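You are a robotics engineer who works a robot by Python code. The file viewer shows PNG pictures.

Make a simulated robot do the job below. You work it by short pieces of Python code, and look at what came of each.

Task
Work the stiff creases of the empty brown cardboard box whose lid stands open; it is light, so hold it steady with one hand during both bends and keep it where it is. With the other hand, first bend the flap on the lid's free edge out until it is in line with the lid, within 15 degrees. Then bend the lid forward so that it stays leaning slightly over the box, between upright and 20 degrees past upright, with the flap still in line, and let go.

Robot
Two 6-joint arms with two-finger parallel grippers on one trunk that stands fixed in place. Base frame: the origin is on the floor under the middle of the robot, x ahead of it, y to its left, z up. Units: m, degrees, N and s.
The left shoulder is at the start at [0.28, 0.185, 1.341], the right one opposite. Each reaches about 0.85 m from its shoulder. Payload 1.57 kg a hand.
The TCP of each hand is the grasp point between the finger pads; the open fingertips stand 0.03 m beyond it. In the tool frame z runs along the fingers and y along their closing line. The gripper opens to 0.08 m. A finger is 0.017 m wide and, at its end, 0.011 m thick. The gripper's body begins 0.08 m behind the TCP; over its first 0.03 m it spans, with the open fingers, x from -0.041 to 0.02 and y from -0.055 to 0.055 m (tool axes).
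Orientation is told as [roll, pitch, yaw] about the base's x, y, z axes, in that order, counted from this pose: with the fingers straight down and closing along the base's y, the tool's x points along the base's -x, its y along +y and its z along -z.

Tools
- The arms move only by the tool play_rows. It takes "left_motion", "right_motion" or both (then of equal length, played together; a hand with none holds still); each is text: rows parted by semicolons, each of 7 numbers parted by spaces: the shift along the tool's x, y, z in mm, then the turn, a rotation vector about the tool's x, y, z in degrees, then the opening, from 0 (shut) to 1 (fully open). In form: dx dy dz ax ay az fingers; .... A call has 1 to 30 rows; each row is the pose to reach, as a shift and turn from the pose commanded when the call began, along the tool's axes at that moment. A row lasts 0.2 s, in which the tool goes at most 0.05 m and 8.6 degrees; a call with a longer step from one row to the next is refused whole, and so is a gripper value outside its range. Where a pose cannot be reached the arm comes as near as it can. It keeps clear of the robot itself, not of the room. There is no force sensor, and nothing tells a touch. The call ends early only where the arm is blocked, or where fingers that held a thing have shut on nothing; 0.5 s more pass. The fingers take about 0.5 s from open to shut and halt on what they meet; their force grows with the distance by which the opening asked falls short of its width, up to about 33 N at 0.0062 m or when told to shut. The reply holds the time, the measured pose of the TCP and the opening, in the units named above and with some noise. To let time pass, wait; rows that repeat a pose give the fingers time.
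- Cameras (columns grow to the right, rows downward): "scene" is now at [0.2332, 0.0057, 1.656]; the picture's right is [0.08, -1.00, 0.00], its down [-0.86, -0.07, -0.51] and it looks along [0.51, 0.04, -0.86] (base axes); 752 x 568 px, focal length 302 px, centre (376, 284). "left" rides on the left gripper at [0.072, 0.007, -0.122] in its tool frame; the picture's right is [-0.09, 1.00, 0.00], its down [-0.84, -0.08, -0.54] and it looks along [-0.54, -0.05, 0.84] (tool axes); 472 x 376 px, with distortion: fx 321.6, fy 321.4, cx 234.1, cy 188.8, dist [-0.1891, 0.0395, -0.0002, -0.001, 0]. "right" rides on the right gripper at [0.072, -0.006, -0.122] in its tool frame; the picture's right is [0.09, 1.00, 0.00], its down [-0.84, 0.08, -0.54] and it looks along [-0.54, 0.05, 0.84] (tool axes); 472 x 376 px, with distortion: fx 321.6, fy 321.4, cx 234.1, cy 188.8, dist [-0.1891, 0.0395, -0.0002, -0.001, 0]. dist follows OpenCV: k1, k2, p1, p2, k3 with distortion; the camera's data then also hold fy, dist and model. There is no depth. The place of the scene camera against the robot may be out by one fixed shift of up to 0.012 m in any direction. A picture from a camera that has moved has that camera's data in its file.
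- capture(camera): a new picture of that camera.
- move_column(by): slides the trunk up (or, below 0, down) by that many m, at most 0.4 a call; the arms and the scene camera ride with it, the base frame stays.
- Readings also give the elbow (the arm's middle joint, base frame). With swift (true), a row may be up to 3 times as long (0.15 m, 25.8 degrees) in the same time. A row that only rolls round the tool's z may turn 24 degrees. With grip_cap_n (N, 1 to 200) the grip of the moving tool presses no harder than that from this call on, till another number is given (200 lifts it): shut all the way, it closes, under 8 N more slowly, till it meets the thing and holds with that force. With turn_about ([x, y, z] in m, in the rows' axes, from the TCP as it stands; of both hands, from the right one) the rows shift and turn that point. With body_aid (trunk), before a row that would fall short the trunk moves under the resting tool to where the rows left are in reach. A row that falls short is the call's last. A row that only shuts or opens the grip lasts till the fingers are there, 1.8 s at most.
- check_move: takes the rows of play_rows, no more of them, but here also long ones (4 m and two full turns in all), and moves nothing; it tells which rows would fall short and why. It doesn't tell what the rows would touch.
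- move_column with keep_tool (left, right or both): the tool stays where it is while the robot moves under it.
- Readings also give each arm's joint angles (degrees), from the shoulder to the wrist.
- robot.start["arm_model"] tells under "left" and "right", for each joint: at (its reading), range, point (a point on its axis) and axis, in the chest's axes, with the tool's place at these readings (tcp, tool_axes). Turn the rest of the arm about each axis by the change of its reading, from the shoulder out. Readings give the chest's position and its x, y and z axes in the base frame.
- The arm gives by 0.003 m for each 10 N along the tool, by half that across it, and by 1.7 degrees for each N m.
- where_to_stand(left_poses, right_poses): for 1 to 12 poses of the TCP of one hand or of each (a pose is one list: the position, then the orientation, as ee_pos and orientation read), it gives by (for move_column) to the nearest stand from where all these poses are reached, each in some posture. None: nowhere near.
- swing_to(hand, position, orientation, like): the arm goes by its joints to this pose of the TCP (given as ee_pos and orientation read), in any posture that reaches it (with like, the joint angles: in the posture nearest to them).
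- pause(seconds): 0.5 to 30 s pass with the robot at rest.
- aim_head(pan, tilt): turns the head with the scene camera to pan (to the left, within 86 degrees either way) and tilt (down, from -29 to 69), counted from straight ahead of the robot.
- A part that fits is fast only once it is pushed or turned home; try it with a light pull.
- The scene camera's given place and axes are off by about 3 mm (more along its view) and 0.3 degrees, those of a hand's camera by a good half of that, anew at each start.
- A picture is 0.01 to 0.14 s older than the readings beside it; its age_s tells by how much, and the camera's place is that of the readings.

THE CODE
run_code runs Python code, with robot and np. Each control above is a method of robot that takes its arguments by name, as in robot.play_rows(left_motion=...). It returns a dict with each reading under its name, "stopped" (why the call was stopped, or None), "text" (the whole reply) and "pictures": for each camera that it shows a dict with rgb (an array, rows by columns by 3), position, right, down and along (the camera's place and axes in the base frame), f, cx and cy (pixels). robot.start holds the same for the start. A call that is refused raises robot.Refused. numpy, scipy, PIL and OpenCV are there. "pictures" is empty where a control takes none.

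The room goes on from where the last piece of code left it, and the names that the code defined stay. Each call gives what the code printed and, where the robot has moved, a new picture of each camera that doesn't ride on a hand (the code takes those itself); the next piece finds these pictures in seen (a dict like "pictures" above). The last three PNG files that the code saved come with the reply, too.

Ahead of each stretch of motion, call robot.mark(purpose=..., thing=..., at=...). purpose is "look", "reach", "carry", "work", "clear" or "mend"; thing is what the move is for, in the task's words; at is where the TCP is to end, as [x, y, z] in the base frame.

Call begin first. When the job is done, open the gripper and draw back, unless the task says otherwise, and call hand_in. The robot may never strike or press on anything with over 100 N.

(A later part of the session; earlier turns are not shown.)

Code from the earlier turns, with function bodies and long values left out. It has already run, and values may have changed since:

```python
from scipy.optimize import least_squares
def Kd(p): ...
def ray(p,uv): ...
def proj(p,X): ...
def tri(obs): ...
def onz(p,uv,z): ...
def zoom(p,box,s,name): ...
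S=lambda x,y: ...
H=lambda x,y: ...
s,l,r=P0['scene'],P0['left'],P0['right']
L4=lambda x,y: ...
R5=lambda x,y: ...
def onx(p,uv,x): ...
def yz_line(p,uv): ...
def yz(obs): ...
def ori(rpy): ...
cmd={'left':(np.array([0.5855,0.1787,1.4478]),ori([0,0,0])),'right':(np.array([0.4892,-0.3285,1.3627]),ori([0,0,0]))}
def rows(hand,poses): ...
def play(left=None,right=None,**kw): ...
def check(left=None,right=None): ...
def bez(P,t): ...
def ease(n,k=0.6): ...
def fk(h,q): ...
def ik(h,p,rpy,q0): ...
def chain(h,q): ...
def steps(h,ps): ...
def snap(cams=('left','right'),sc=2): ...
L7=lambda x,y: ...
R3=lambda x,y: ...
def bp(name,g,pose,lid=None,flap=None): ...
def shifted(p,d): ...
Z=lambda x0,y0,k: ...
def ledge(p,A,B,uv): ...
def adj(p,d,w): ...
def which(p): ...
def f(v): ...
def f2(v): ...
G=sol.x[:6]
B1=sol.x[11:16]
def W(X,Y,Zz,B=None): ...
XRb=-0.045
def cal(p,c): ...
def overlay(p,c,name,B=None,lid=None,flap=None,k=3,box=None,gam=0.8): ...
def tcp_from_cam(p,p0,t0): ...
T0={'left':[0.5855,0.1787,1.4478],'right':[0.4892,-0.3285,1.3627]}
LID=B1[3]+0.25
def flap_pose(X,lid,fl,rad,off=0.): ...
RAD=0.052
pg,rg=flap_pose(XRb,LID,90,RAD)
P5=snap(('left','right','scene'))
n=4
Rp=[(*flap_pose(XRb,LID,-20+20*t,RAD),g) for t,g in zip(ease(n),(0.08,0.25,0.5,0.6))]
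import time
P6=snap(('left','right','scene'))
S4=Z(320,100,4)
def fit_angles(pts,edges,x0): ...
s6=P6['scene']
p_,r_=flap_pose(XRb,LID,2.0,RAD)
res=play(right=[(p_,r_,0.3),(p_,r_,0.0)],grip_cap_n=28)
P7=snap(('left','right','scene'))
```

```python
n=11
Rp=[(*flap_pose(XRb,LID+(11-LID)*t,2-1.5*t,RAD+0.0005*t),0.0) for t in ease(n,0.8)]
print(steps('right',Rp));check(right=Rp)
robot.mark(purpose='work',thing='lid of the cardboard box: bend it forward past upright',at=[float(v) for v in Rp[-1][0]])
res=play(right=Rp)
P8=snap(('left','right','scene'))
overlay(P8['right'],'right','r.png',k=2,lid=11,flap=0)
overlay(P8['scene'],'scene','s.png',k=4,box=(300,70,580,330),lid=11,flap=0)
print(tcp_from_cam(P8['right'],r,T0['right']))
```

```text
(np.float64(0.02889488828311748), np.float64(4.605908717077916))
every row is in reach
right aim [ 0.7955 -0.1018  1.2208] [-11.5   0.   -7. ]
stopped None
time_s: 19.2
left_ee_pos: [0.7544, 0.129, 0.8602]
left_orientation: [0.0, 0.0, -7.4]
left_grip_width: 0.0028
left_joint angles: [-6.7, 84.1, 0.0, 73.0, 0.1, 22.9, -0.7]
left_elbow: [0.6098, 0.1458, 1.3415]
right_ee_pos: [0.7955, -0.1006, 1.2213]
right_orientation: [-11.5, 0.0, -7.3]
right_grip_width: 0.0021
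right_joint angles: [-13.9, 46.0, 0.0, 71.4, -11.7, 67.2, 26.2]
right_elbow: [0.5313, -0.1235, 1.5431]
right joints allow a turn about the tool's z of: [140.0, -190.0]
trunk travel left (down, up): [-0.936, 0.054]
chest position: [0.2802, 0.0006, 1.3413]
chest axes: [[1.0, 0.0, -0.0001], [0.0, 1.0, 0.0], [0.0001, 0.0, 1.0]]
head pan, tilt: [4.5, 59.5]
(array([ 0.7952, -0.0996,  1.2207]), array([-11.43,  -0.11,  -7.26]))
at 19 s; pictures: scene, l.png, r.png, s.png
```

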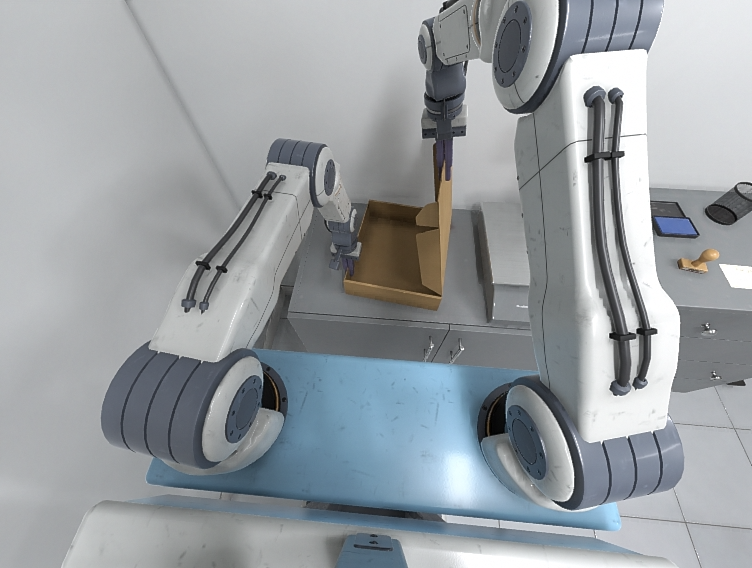

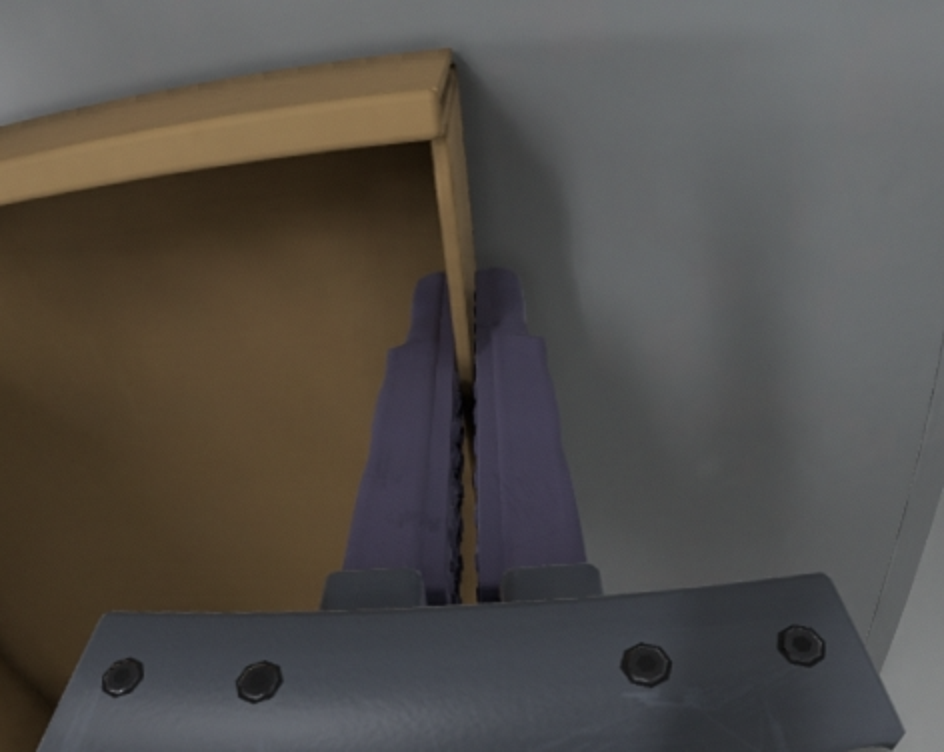

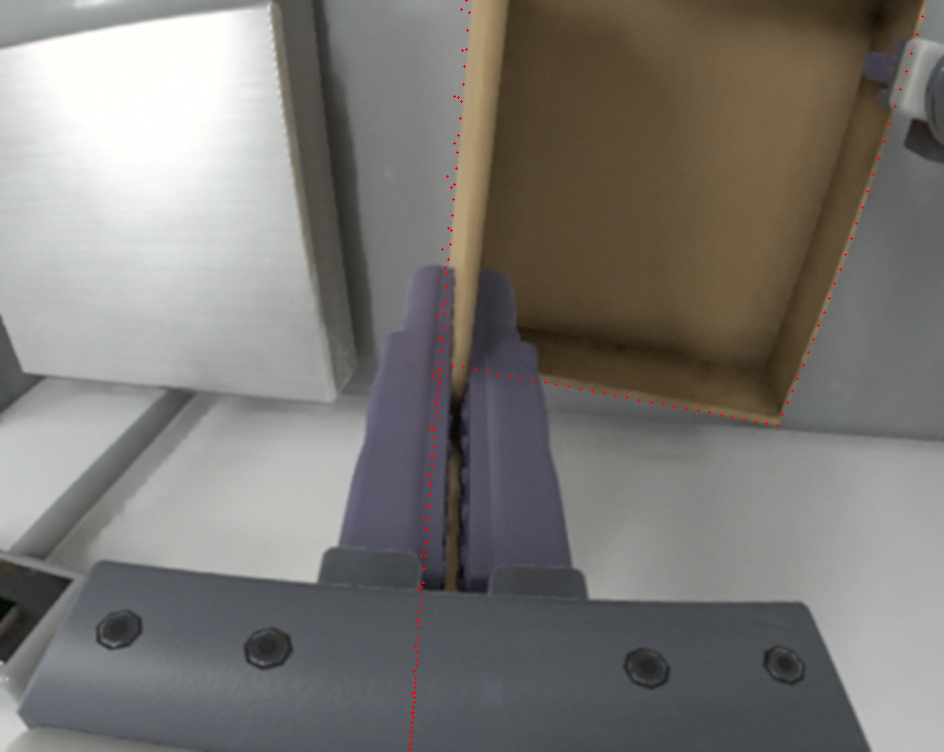

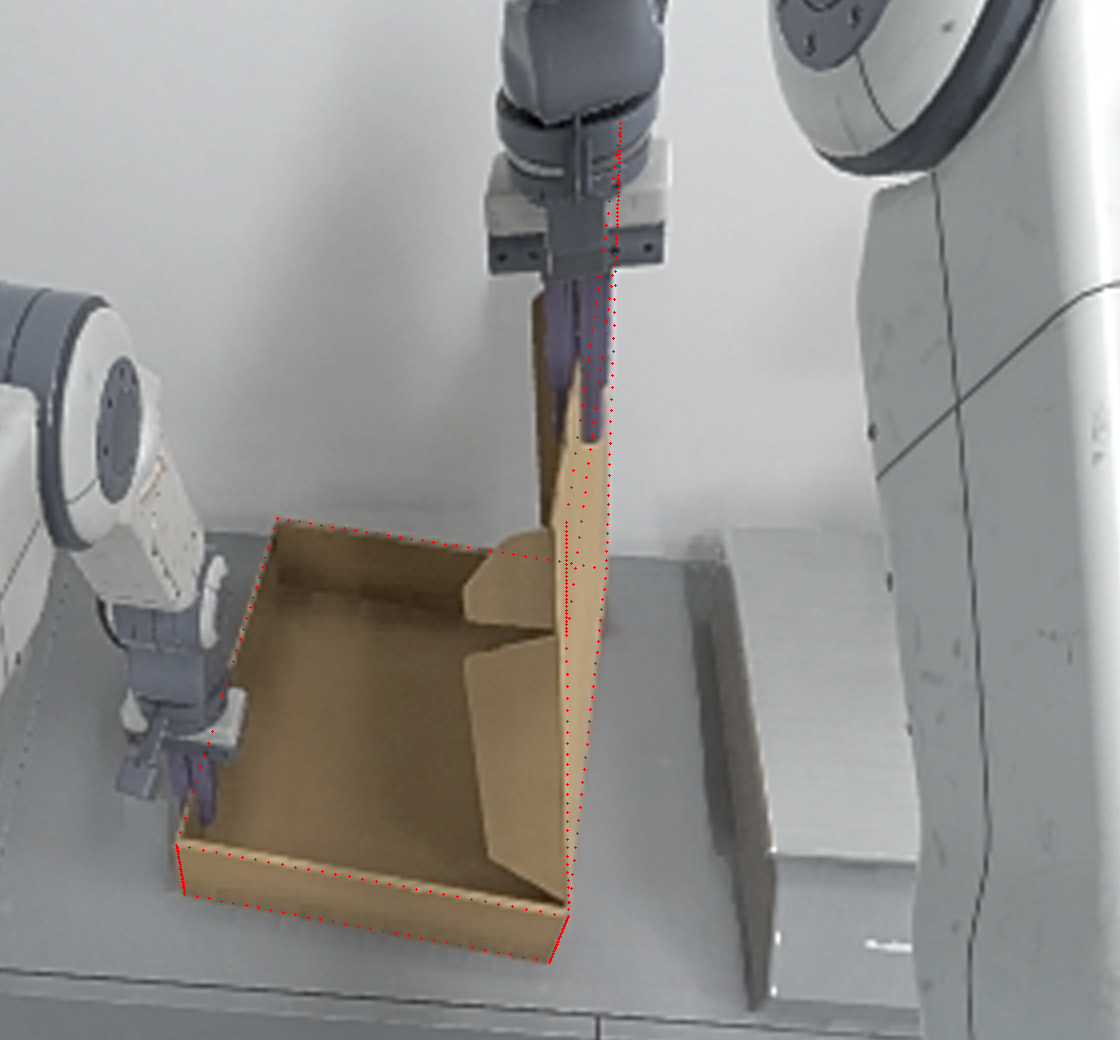

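```python
pe,re_=Rp[-1][0],Rp[-1][1]
robot.mark(purpose='clear',thing='flap on the lid: let go',at=[float(v) for v in pe])
res=play(right=[(pe,re_,0.7)])
time.sleep(1.0)
P9=snap(('right','scene'))
overlay(P9['right'],'right','r.png',k=2,lid=11,flap=0)
overlay(P9['scene'],'scene','s.png',k=4,box=(300,70,580,330),lid=11,flap=0)
```

```text
right aim [ 0.7955 -0.1018  1.2208] [-11.5   0.   -7. ]
stopped None
time_s: 19.8
left_ee_pos: [0.7544, 0.129, 0.8602]
left_orientation: [0.0, 0.0, -7.4]
left_grip_width: 0.0028
left_joint angles: [-6.8, 84.1, 0.0, 72.9, 0.0, 23.1, -0.5]
left_elbow: [0.6098, 0.1458, 1.3415]
right_ee_pos: [0.7949, -0.1002, 1.2223]
right_orientation: [-11.5, 0.0, -7.3]
right_grip_width: 0.0556
right_joint angles: [-13.9, 46.0, 0.0, 71.2, -11.6, 67.3, 26.1]
right_elbow: [0.5313, -0.1235, 1.5431]
right joints allow a turn about the tool's z of: [140.0, -190.0]
trunk travel left (down, up): [-0.936, 0.054]
chest position: [0.2801, 0.0006, 1.3413]
chest axes: [[1.0, 0.0001, -0.0001], [-0.0001, 1.0, 0.0], [0.0001, 0.0, 1.0]]
head pan, tilt: [4.5, 59.5]
at 20 s; pictures: scene, r.png, s.png
```

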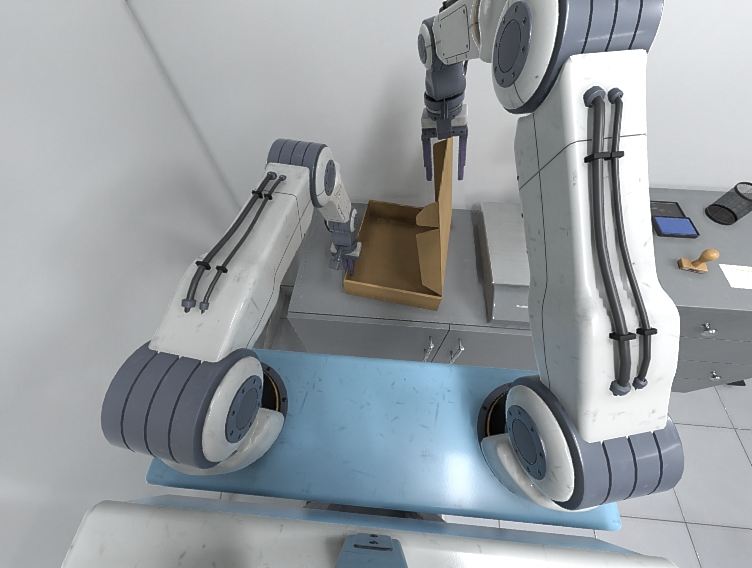

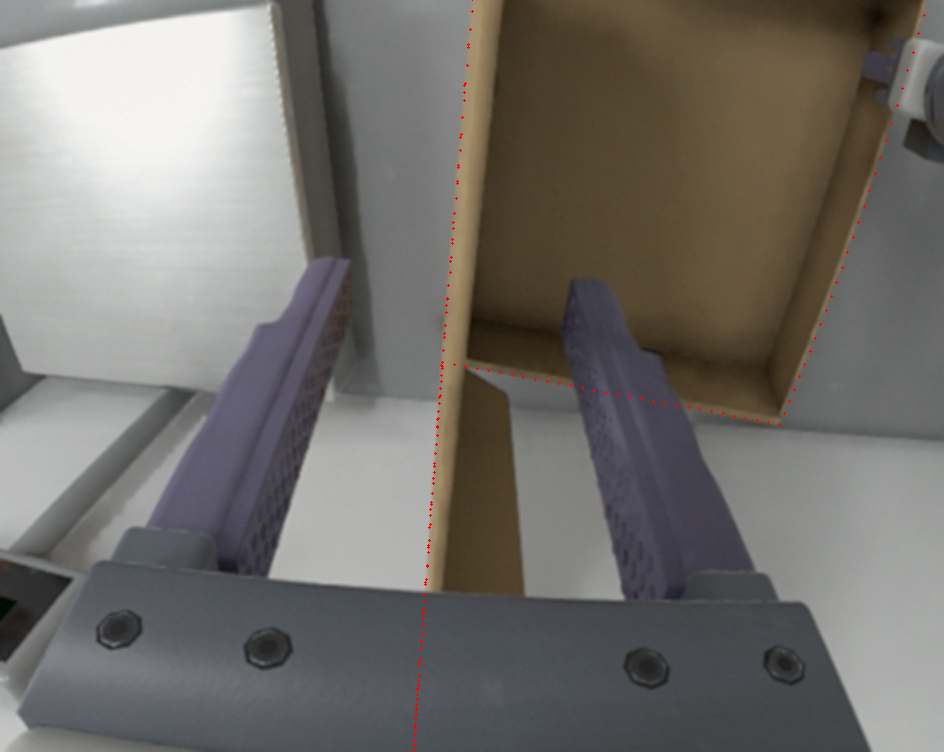

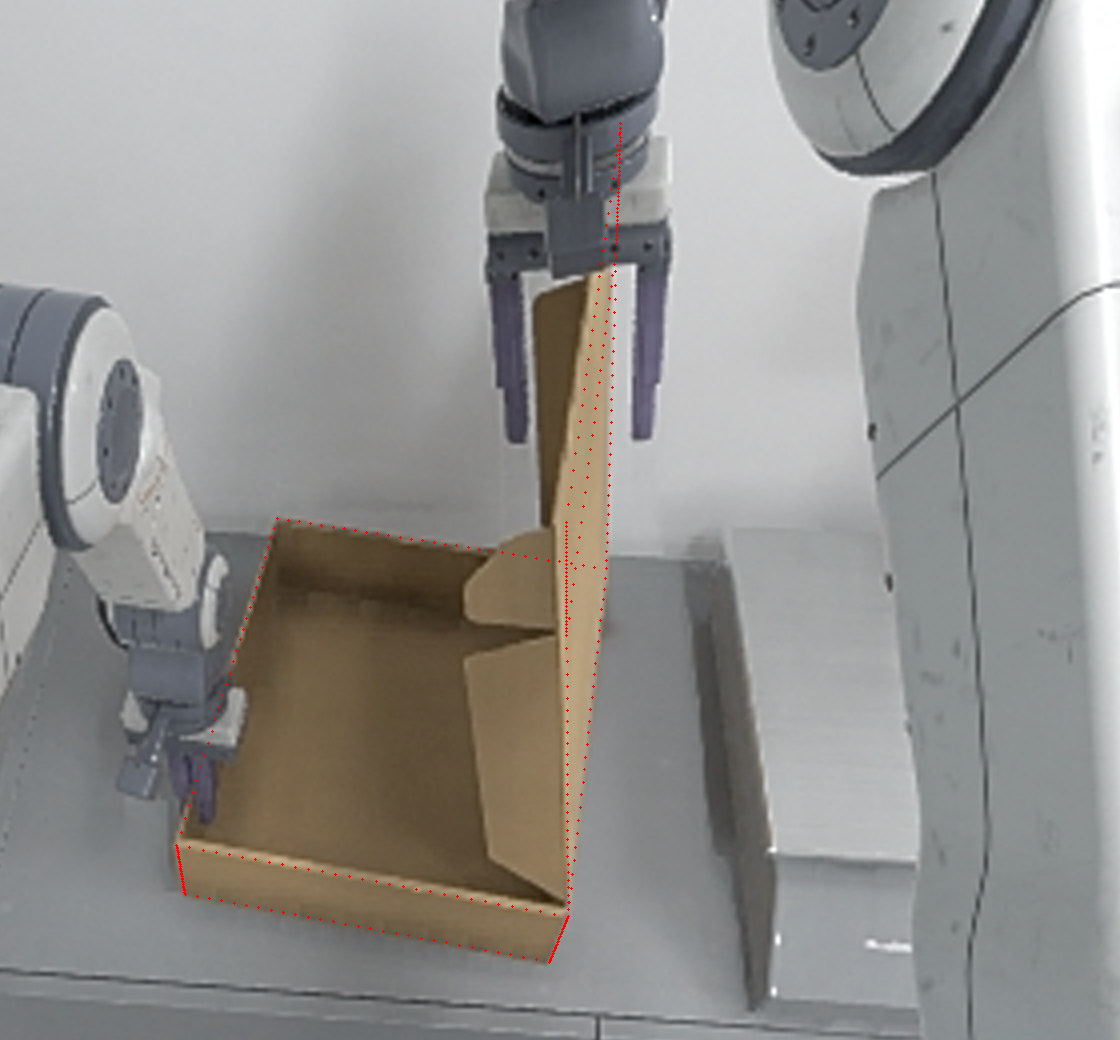

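```python
n=9
r0=cmd['right'][0];l0=cmd['left'][0]
ra=flap_pose(XRb,11,0.5,0.15)[0];rb=flap_pose(XRb,11,0.5,0.19)[0]
rend=np.array([0.71,-0.15,1.37]);lend=np.array([0.68,0.19,1.05])
Rp=[(bez([r0,ra,rb,rend],t),[-11.5*(1-t**2),0,B1[2]],min(1,0.7+t)) for t in ease(n)]
tl=np.r_[0,0,ease(n-2)]
Lp=[(bez([l0,l0+[0,0,0.10],l0+[0,0,0.15],lend],t),[0,0,B1[2]],g) for t,g in zip(tl,[0.4,0.6,0.7,0.8,0.9,1,1,1,1])]
print(steps('left',Lp),steps('right',Rp));check(Lp,Rp)
robot.mark(purpose='clear',thing='cardboard box: let go and draw both hands back',at=[float(v) for v in lend])
res=play(Lp,Rp)
time.sleep(2)
P10=snap(('left','right','scene'))
overlay(P10['right'],'right','r.png',k=2,lid=11,flap=0)
overlay(P10['left'],'left','l.png',k=2,lid=11,flap=0)
overlay(P10['scene'],'scene','s.png',k=4,box=(300,70,580,330),lid=11,flap=0)
```

```text
(np.float64(0.03811126023626913), np.float64(0.0)) (np.float64(0.027596474393792664), np.float64(2.2102887432471325))
every row is in reach
left aim [0.68 0.19 1.05] [ 0.  0. -7.]
right aim [ 0.71 -0.15  1.37] [-0.  0. -7.]
stopped None
time_s: 22.1
left_ee_pos: [0.6809, 0.1887, 1.0497]
left_orientation: [0.0, -0.3, -6.9]
left_grip_width: 0.0802
left_joint angles: [0.5, 47.7, 0.0, 112.3, 0.2, 19.7, -7.6]
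left_elbow: [0.5446, 0.1898, 1.535]
right_ee_pos: [0.7105, -0.1486, 1.37]
right_orientation: [0.1, -0.1, -7.0]
right_grip_width: 0.0786
right_joint angles: [-4.9, 19.2, 0.0, 86.4, 0.0, 74.3, 11.8]
right_elbow: [0.4206, -0.1745, 1.6409]
left joints allow a turn about the tool's z of: [160.0, -180.0]
right joints allow a turn about the tool's z of: [160.0, -180.0]
trunk travel left (down, up): [-0.936, 0.054]
chest position: [0.2803, 0.0006, 1.3413]
chest axes: [[1.0, 0.0, -0.0002], [0.0, 1.0, 0.0], [0.0002, 0.0, 1.0]]
head pan, tilt: [4.5, 59.5]
at 22 s; pictures: scene, r.png, l.png, s.png
```

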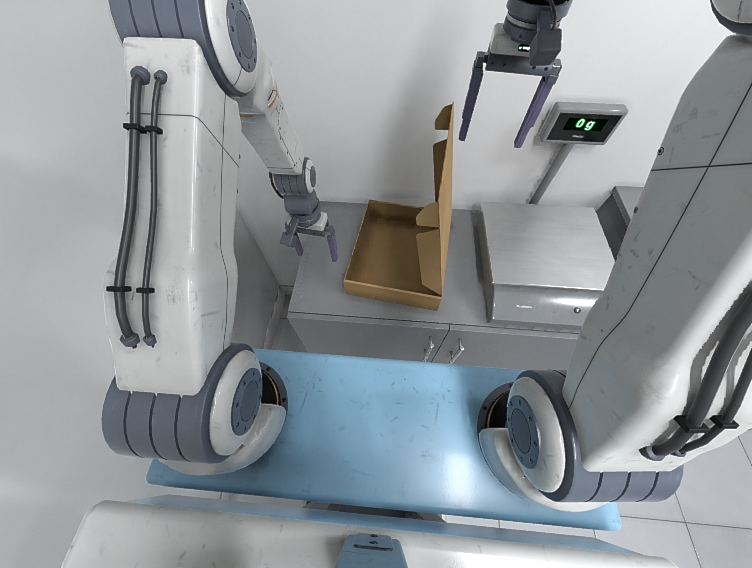

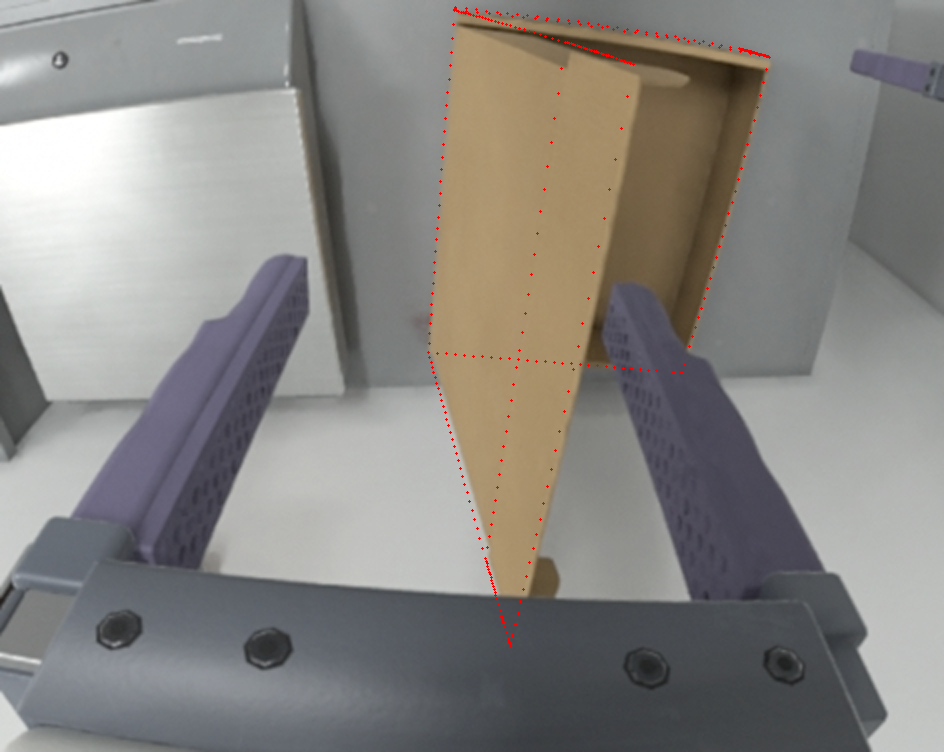

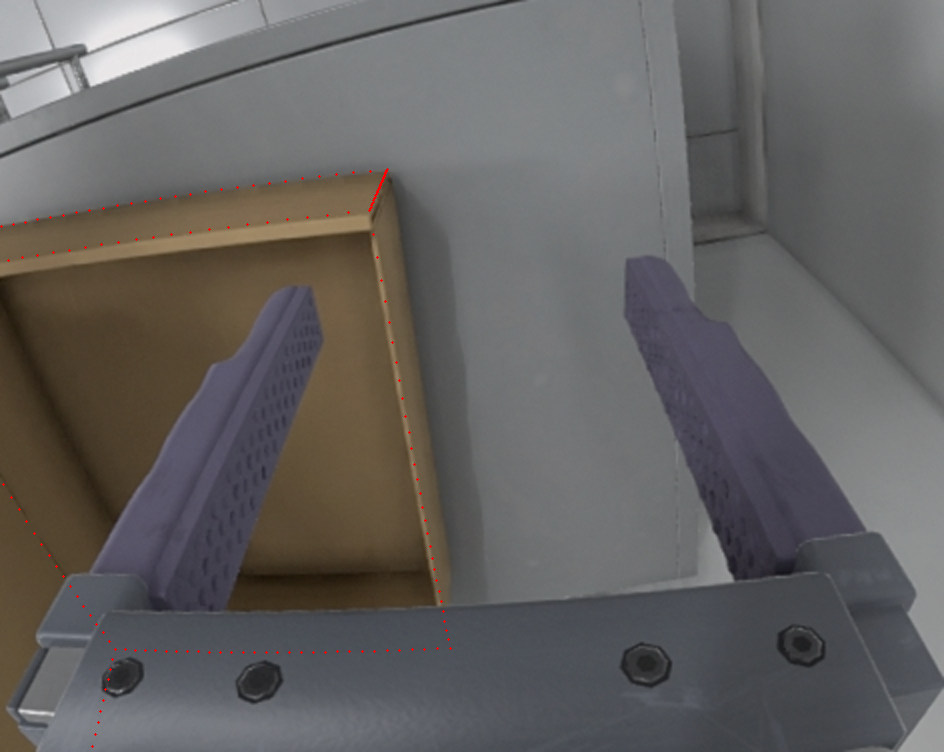

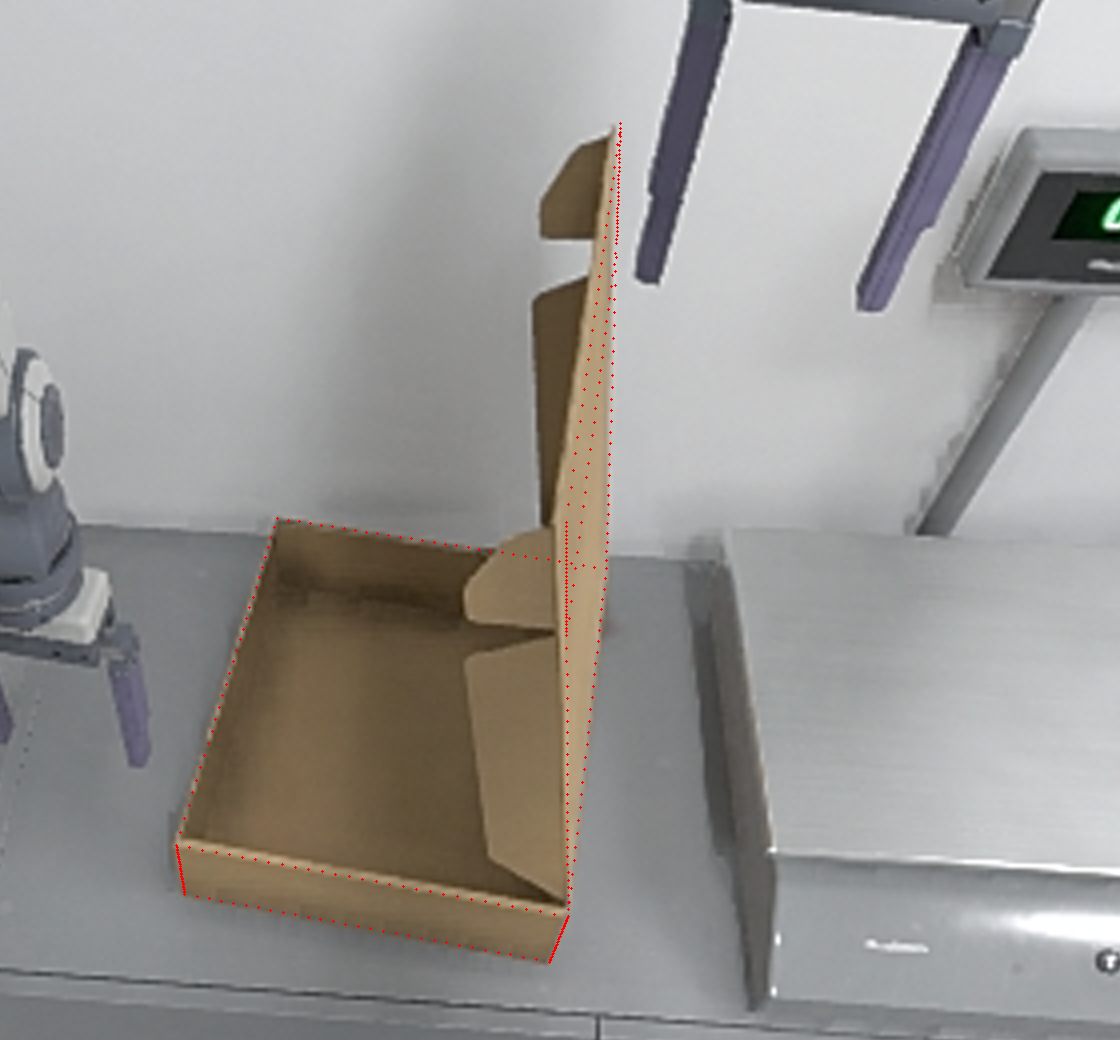

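```python
S5=Z(300,70,4);s10,r10=P10['scene'],P10['right']
print(fit_angles([('NE',s10,'scene',S5(555,522)),('FE',s10,'scene',S5(616,126)),('NC',s10,'scene',S5(557,634)),('NE',r10,'right',H(638,72)),('NC',r10,'right',H(570,50))],[],[11,0]))
```

```text
(array([11.6, -0.9]), array([ 1.3,  0.2,  0. , -0.5,  0.9,  0.3,  1.1, -3.5,  0.9, -3.5]))
at 22 s; pictures: none, as the robot has not moved
```

Request:
hand_in()

```text
Handed in.
```

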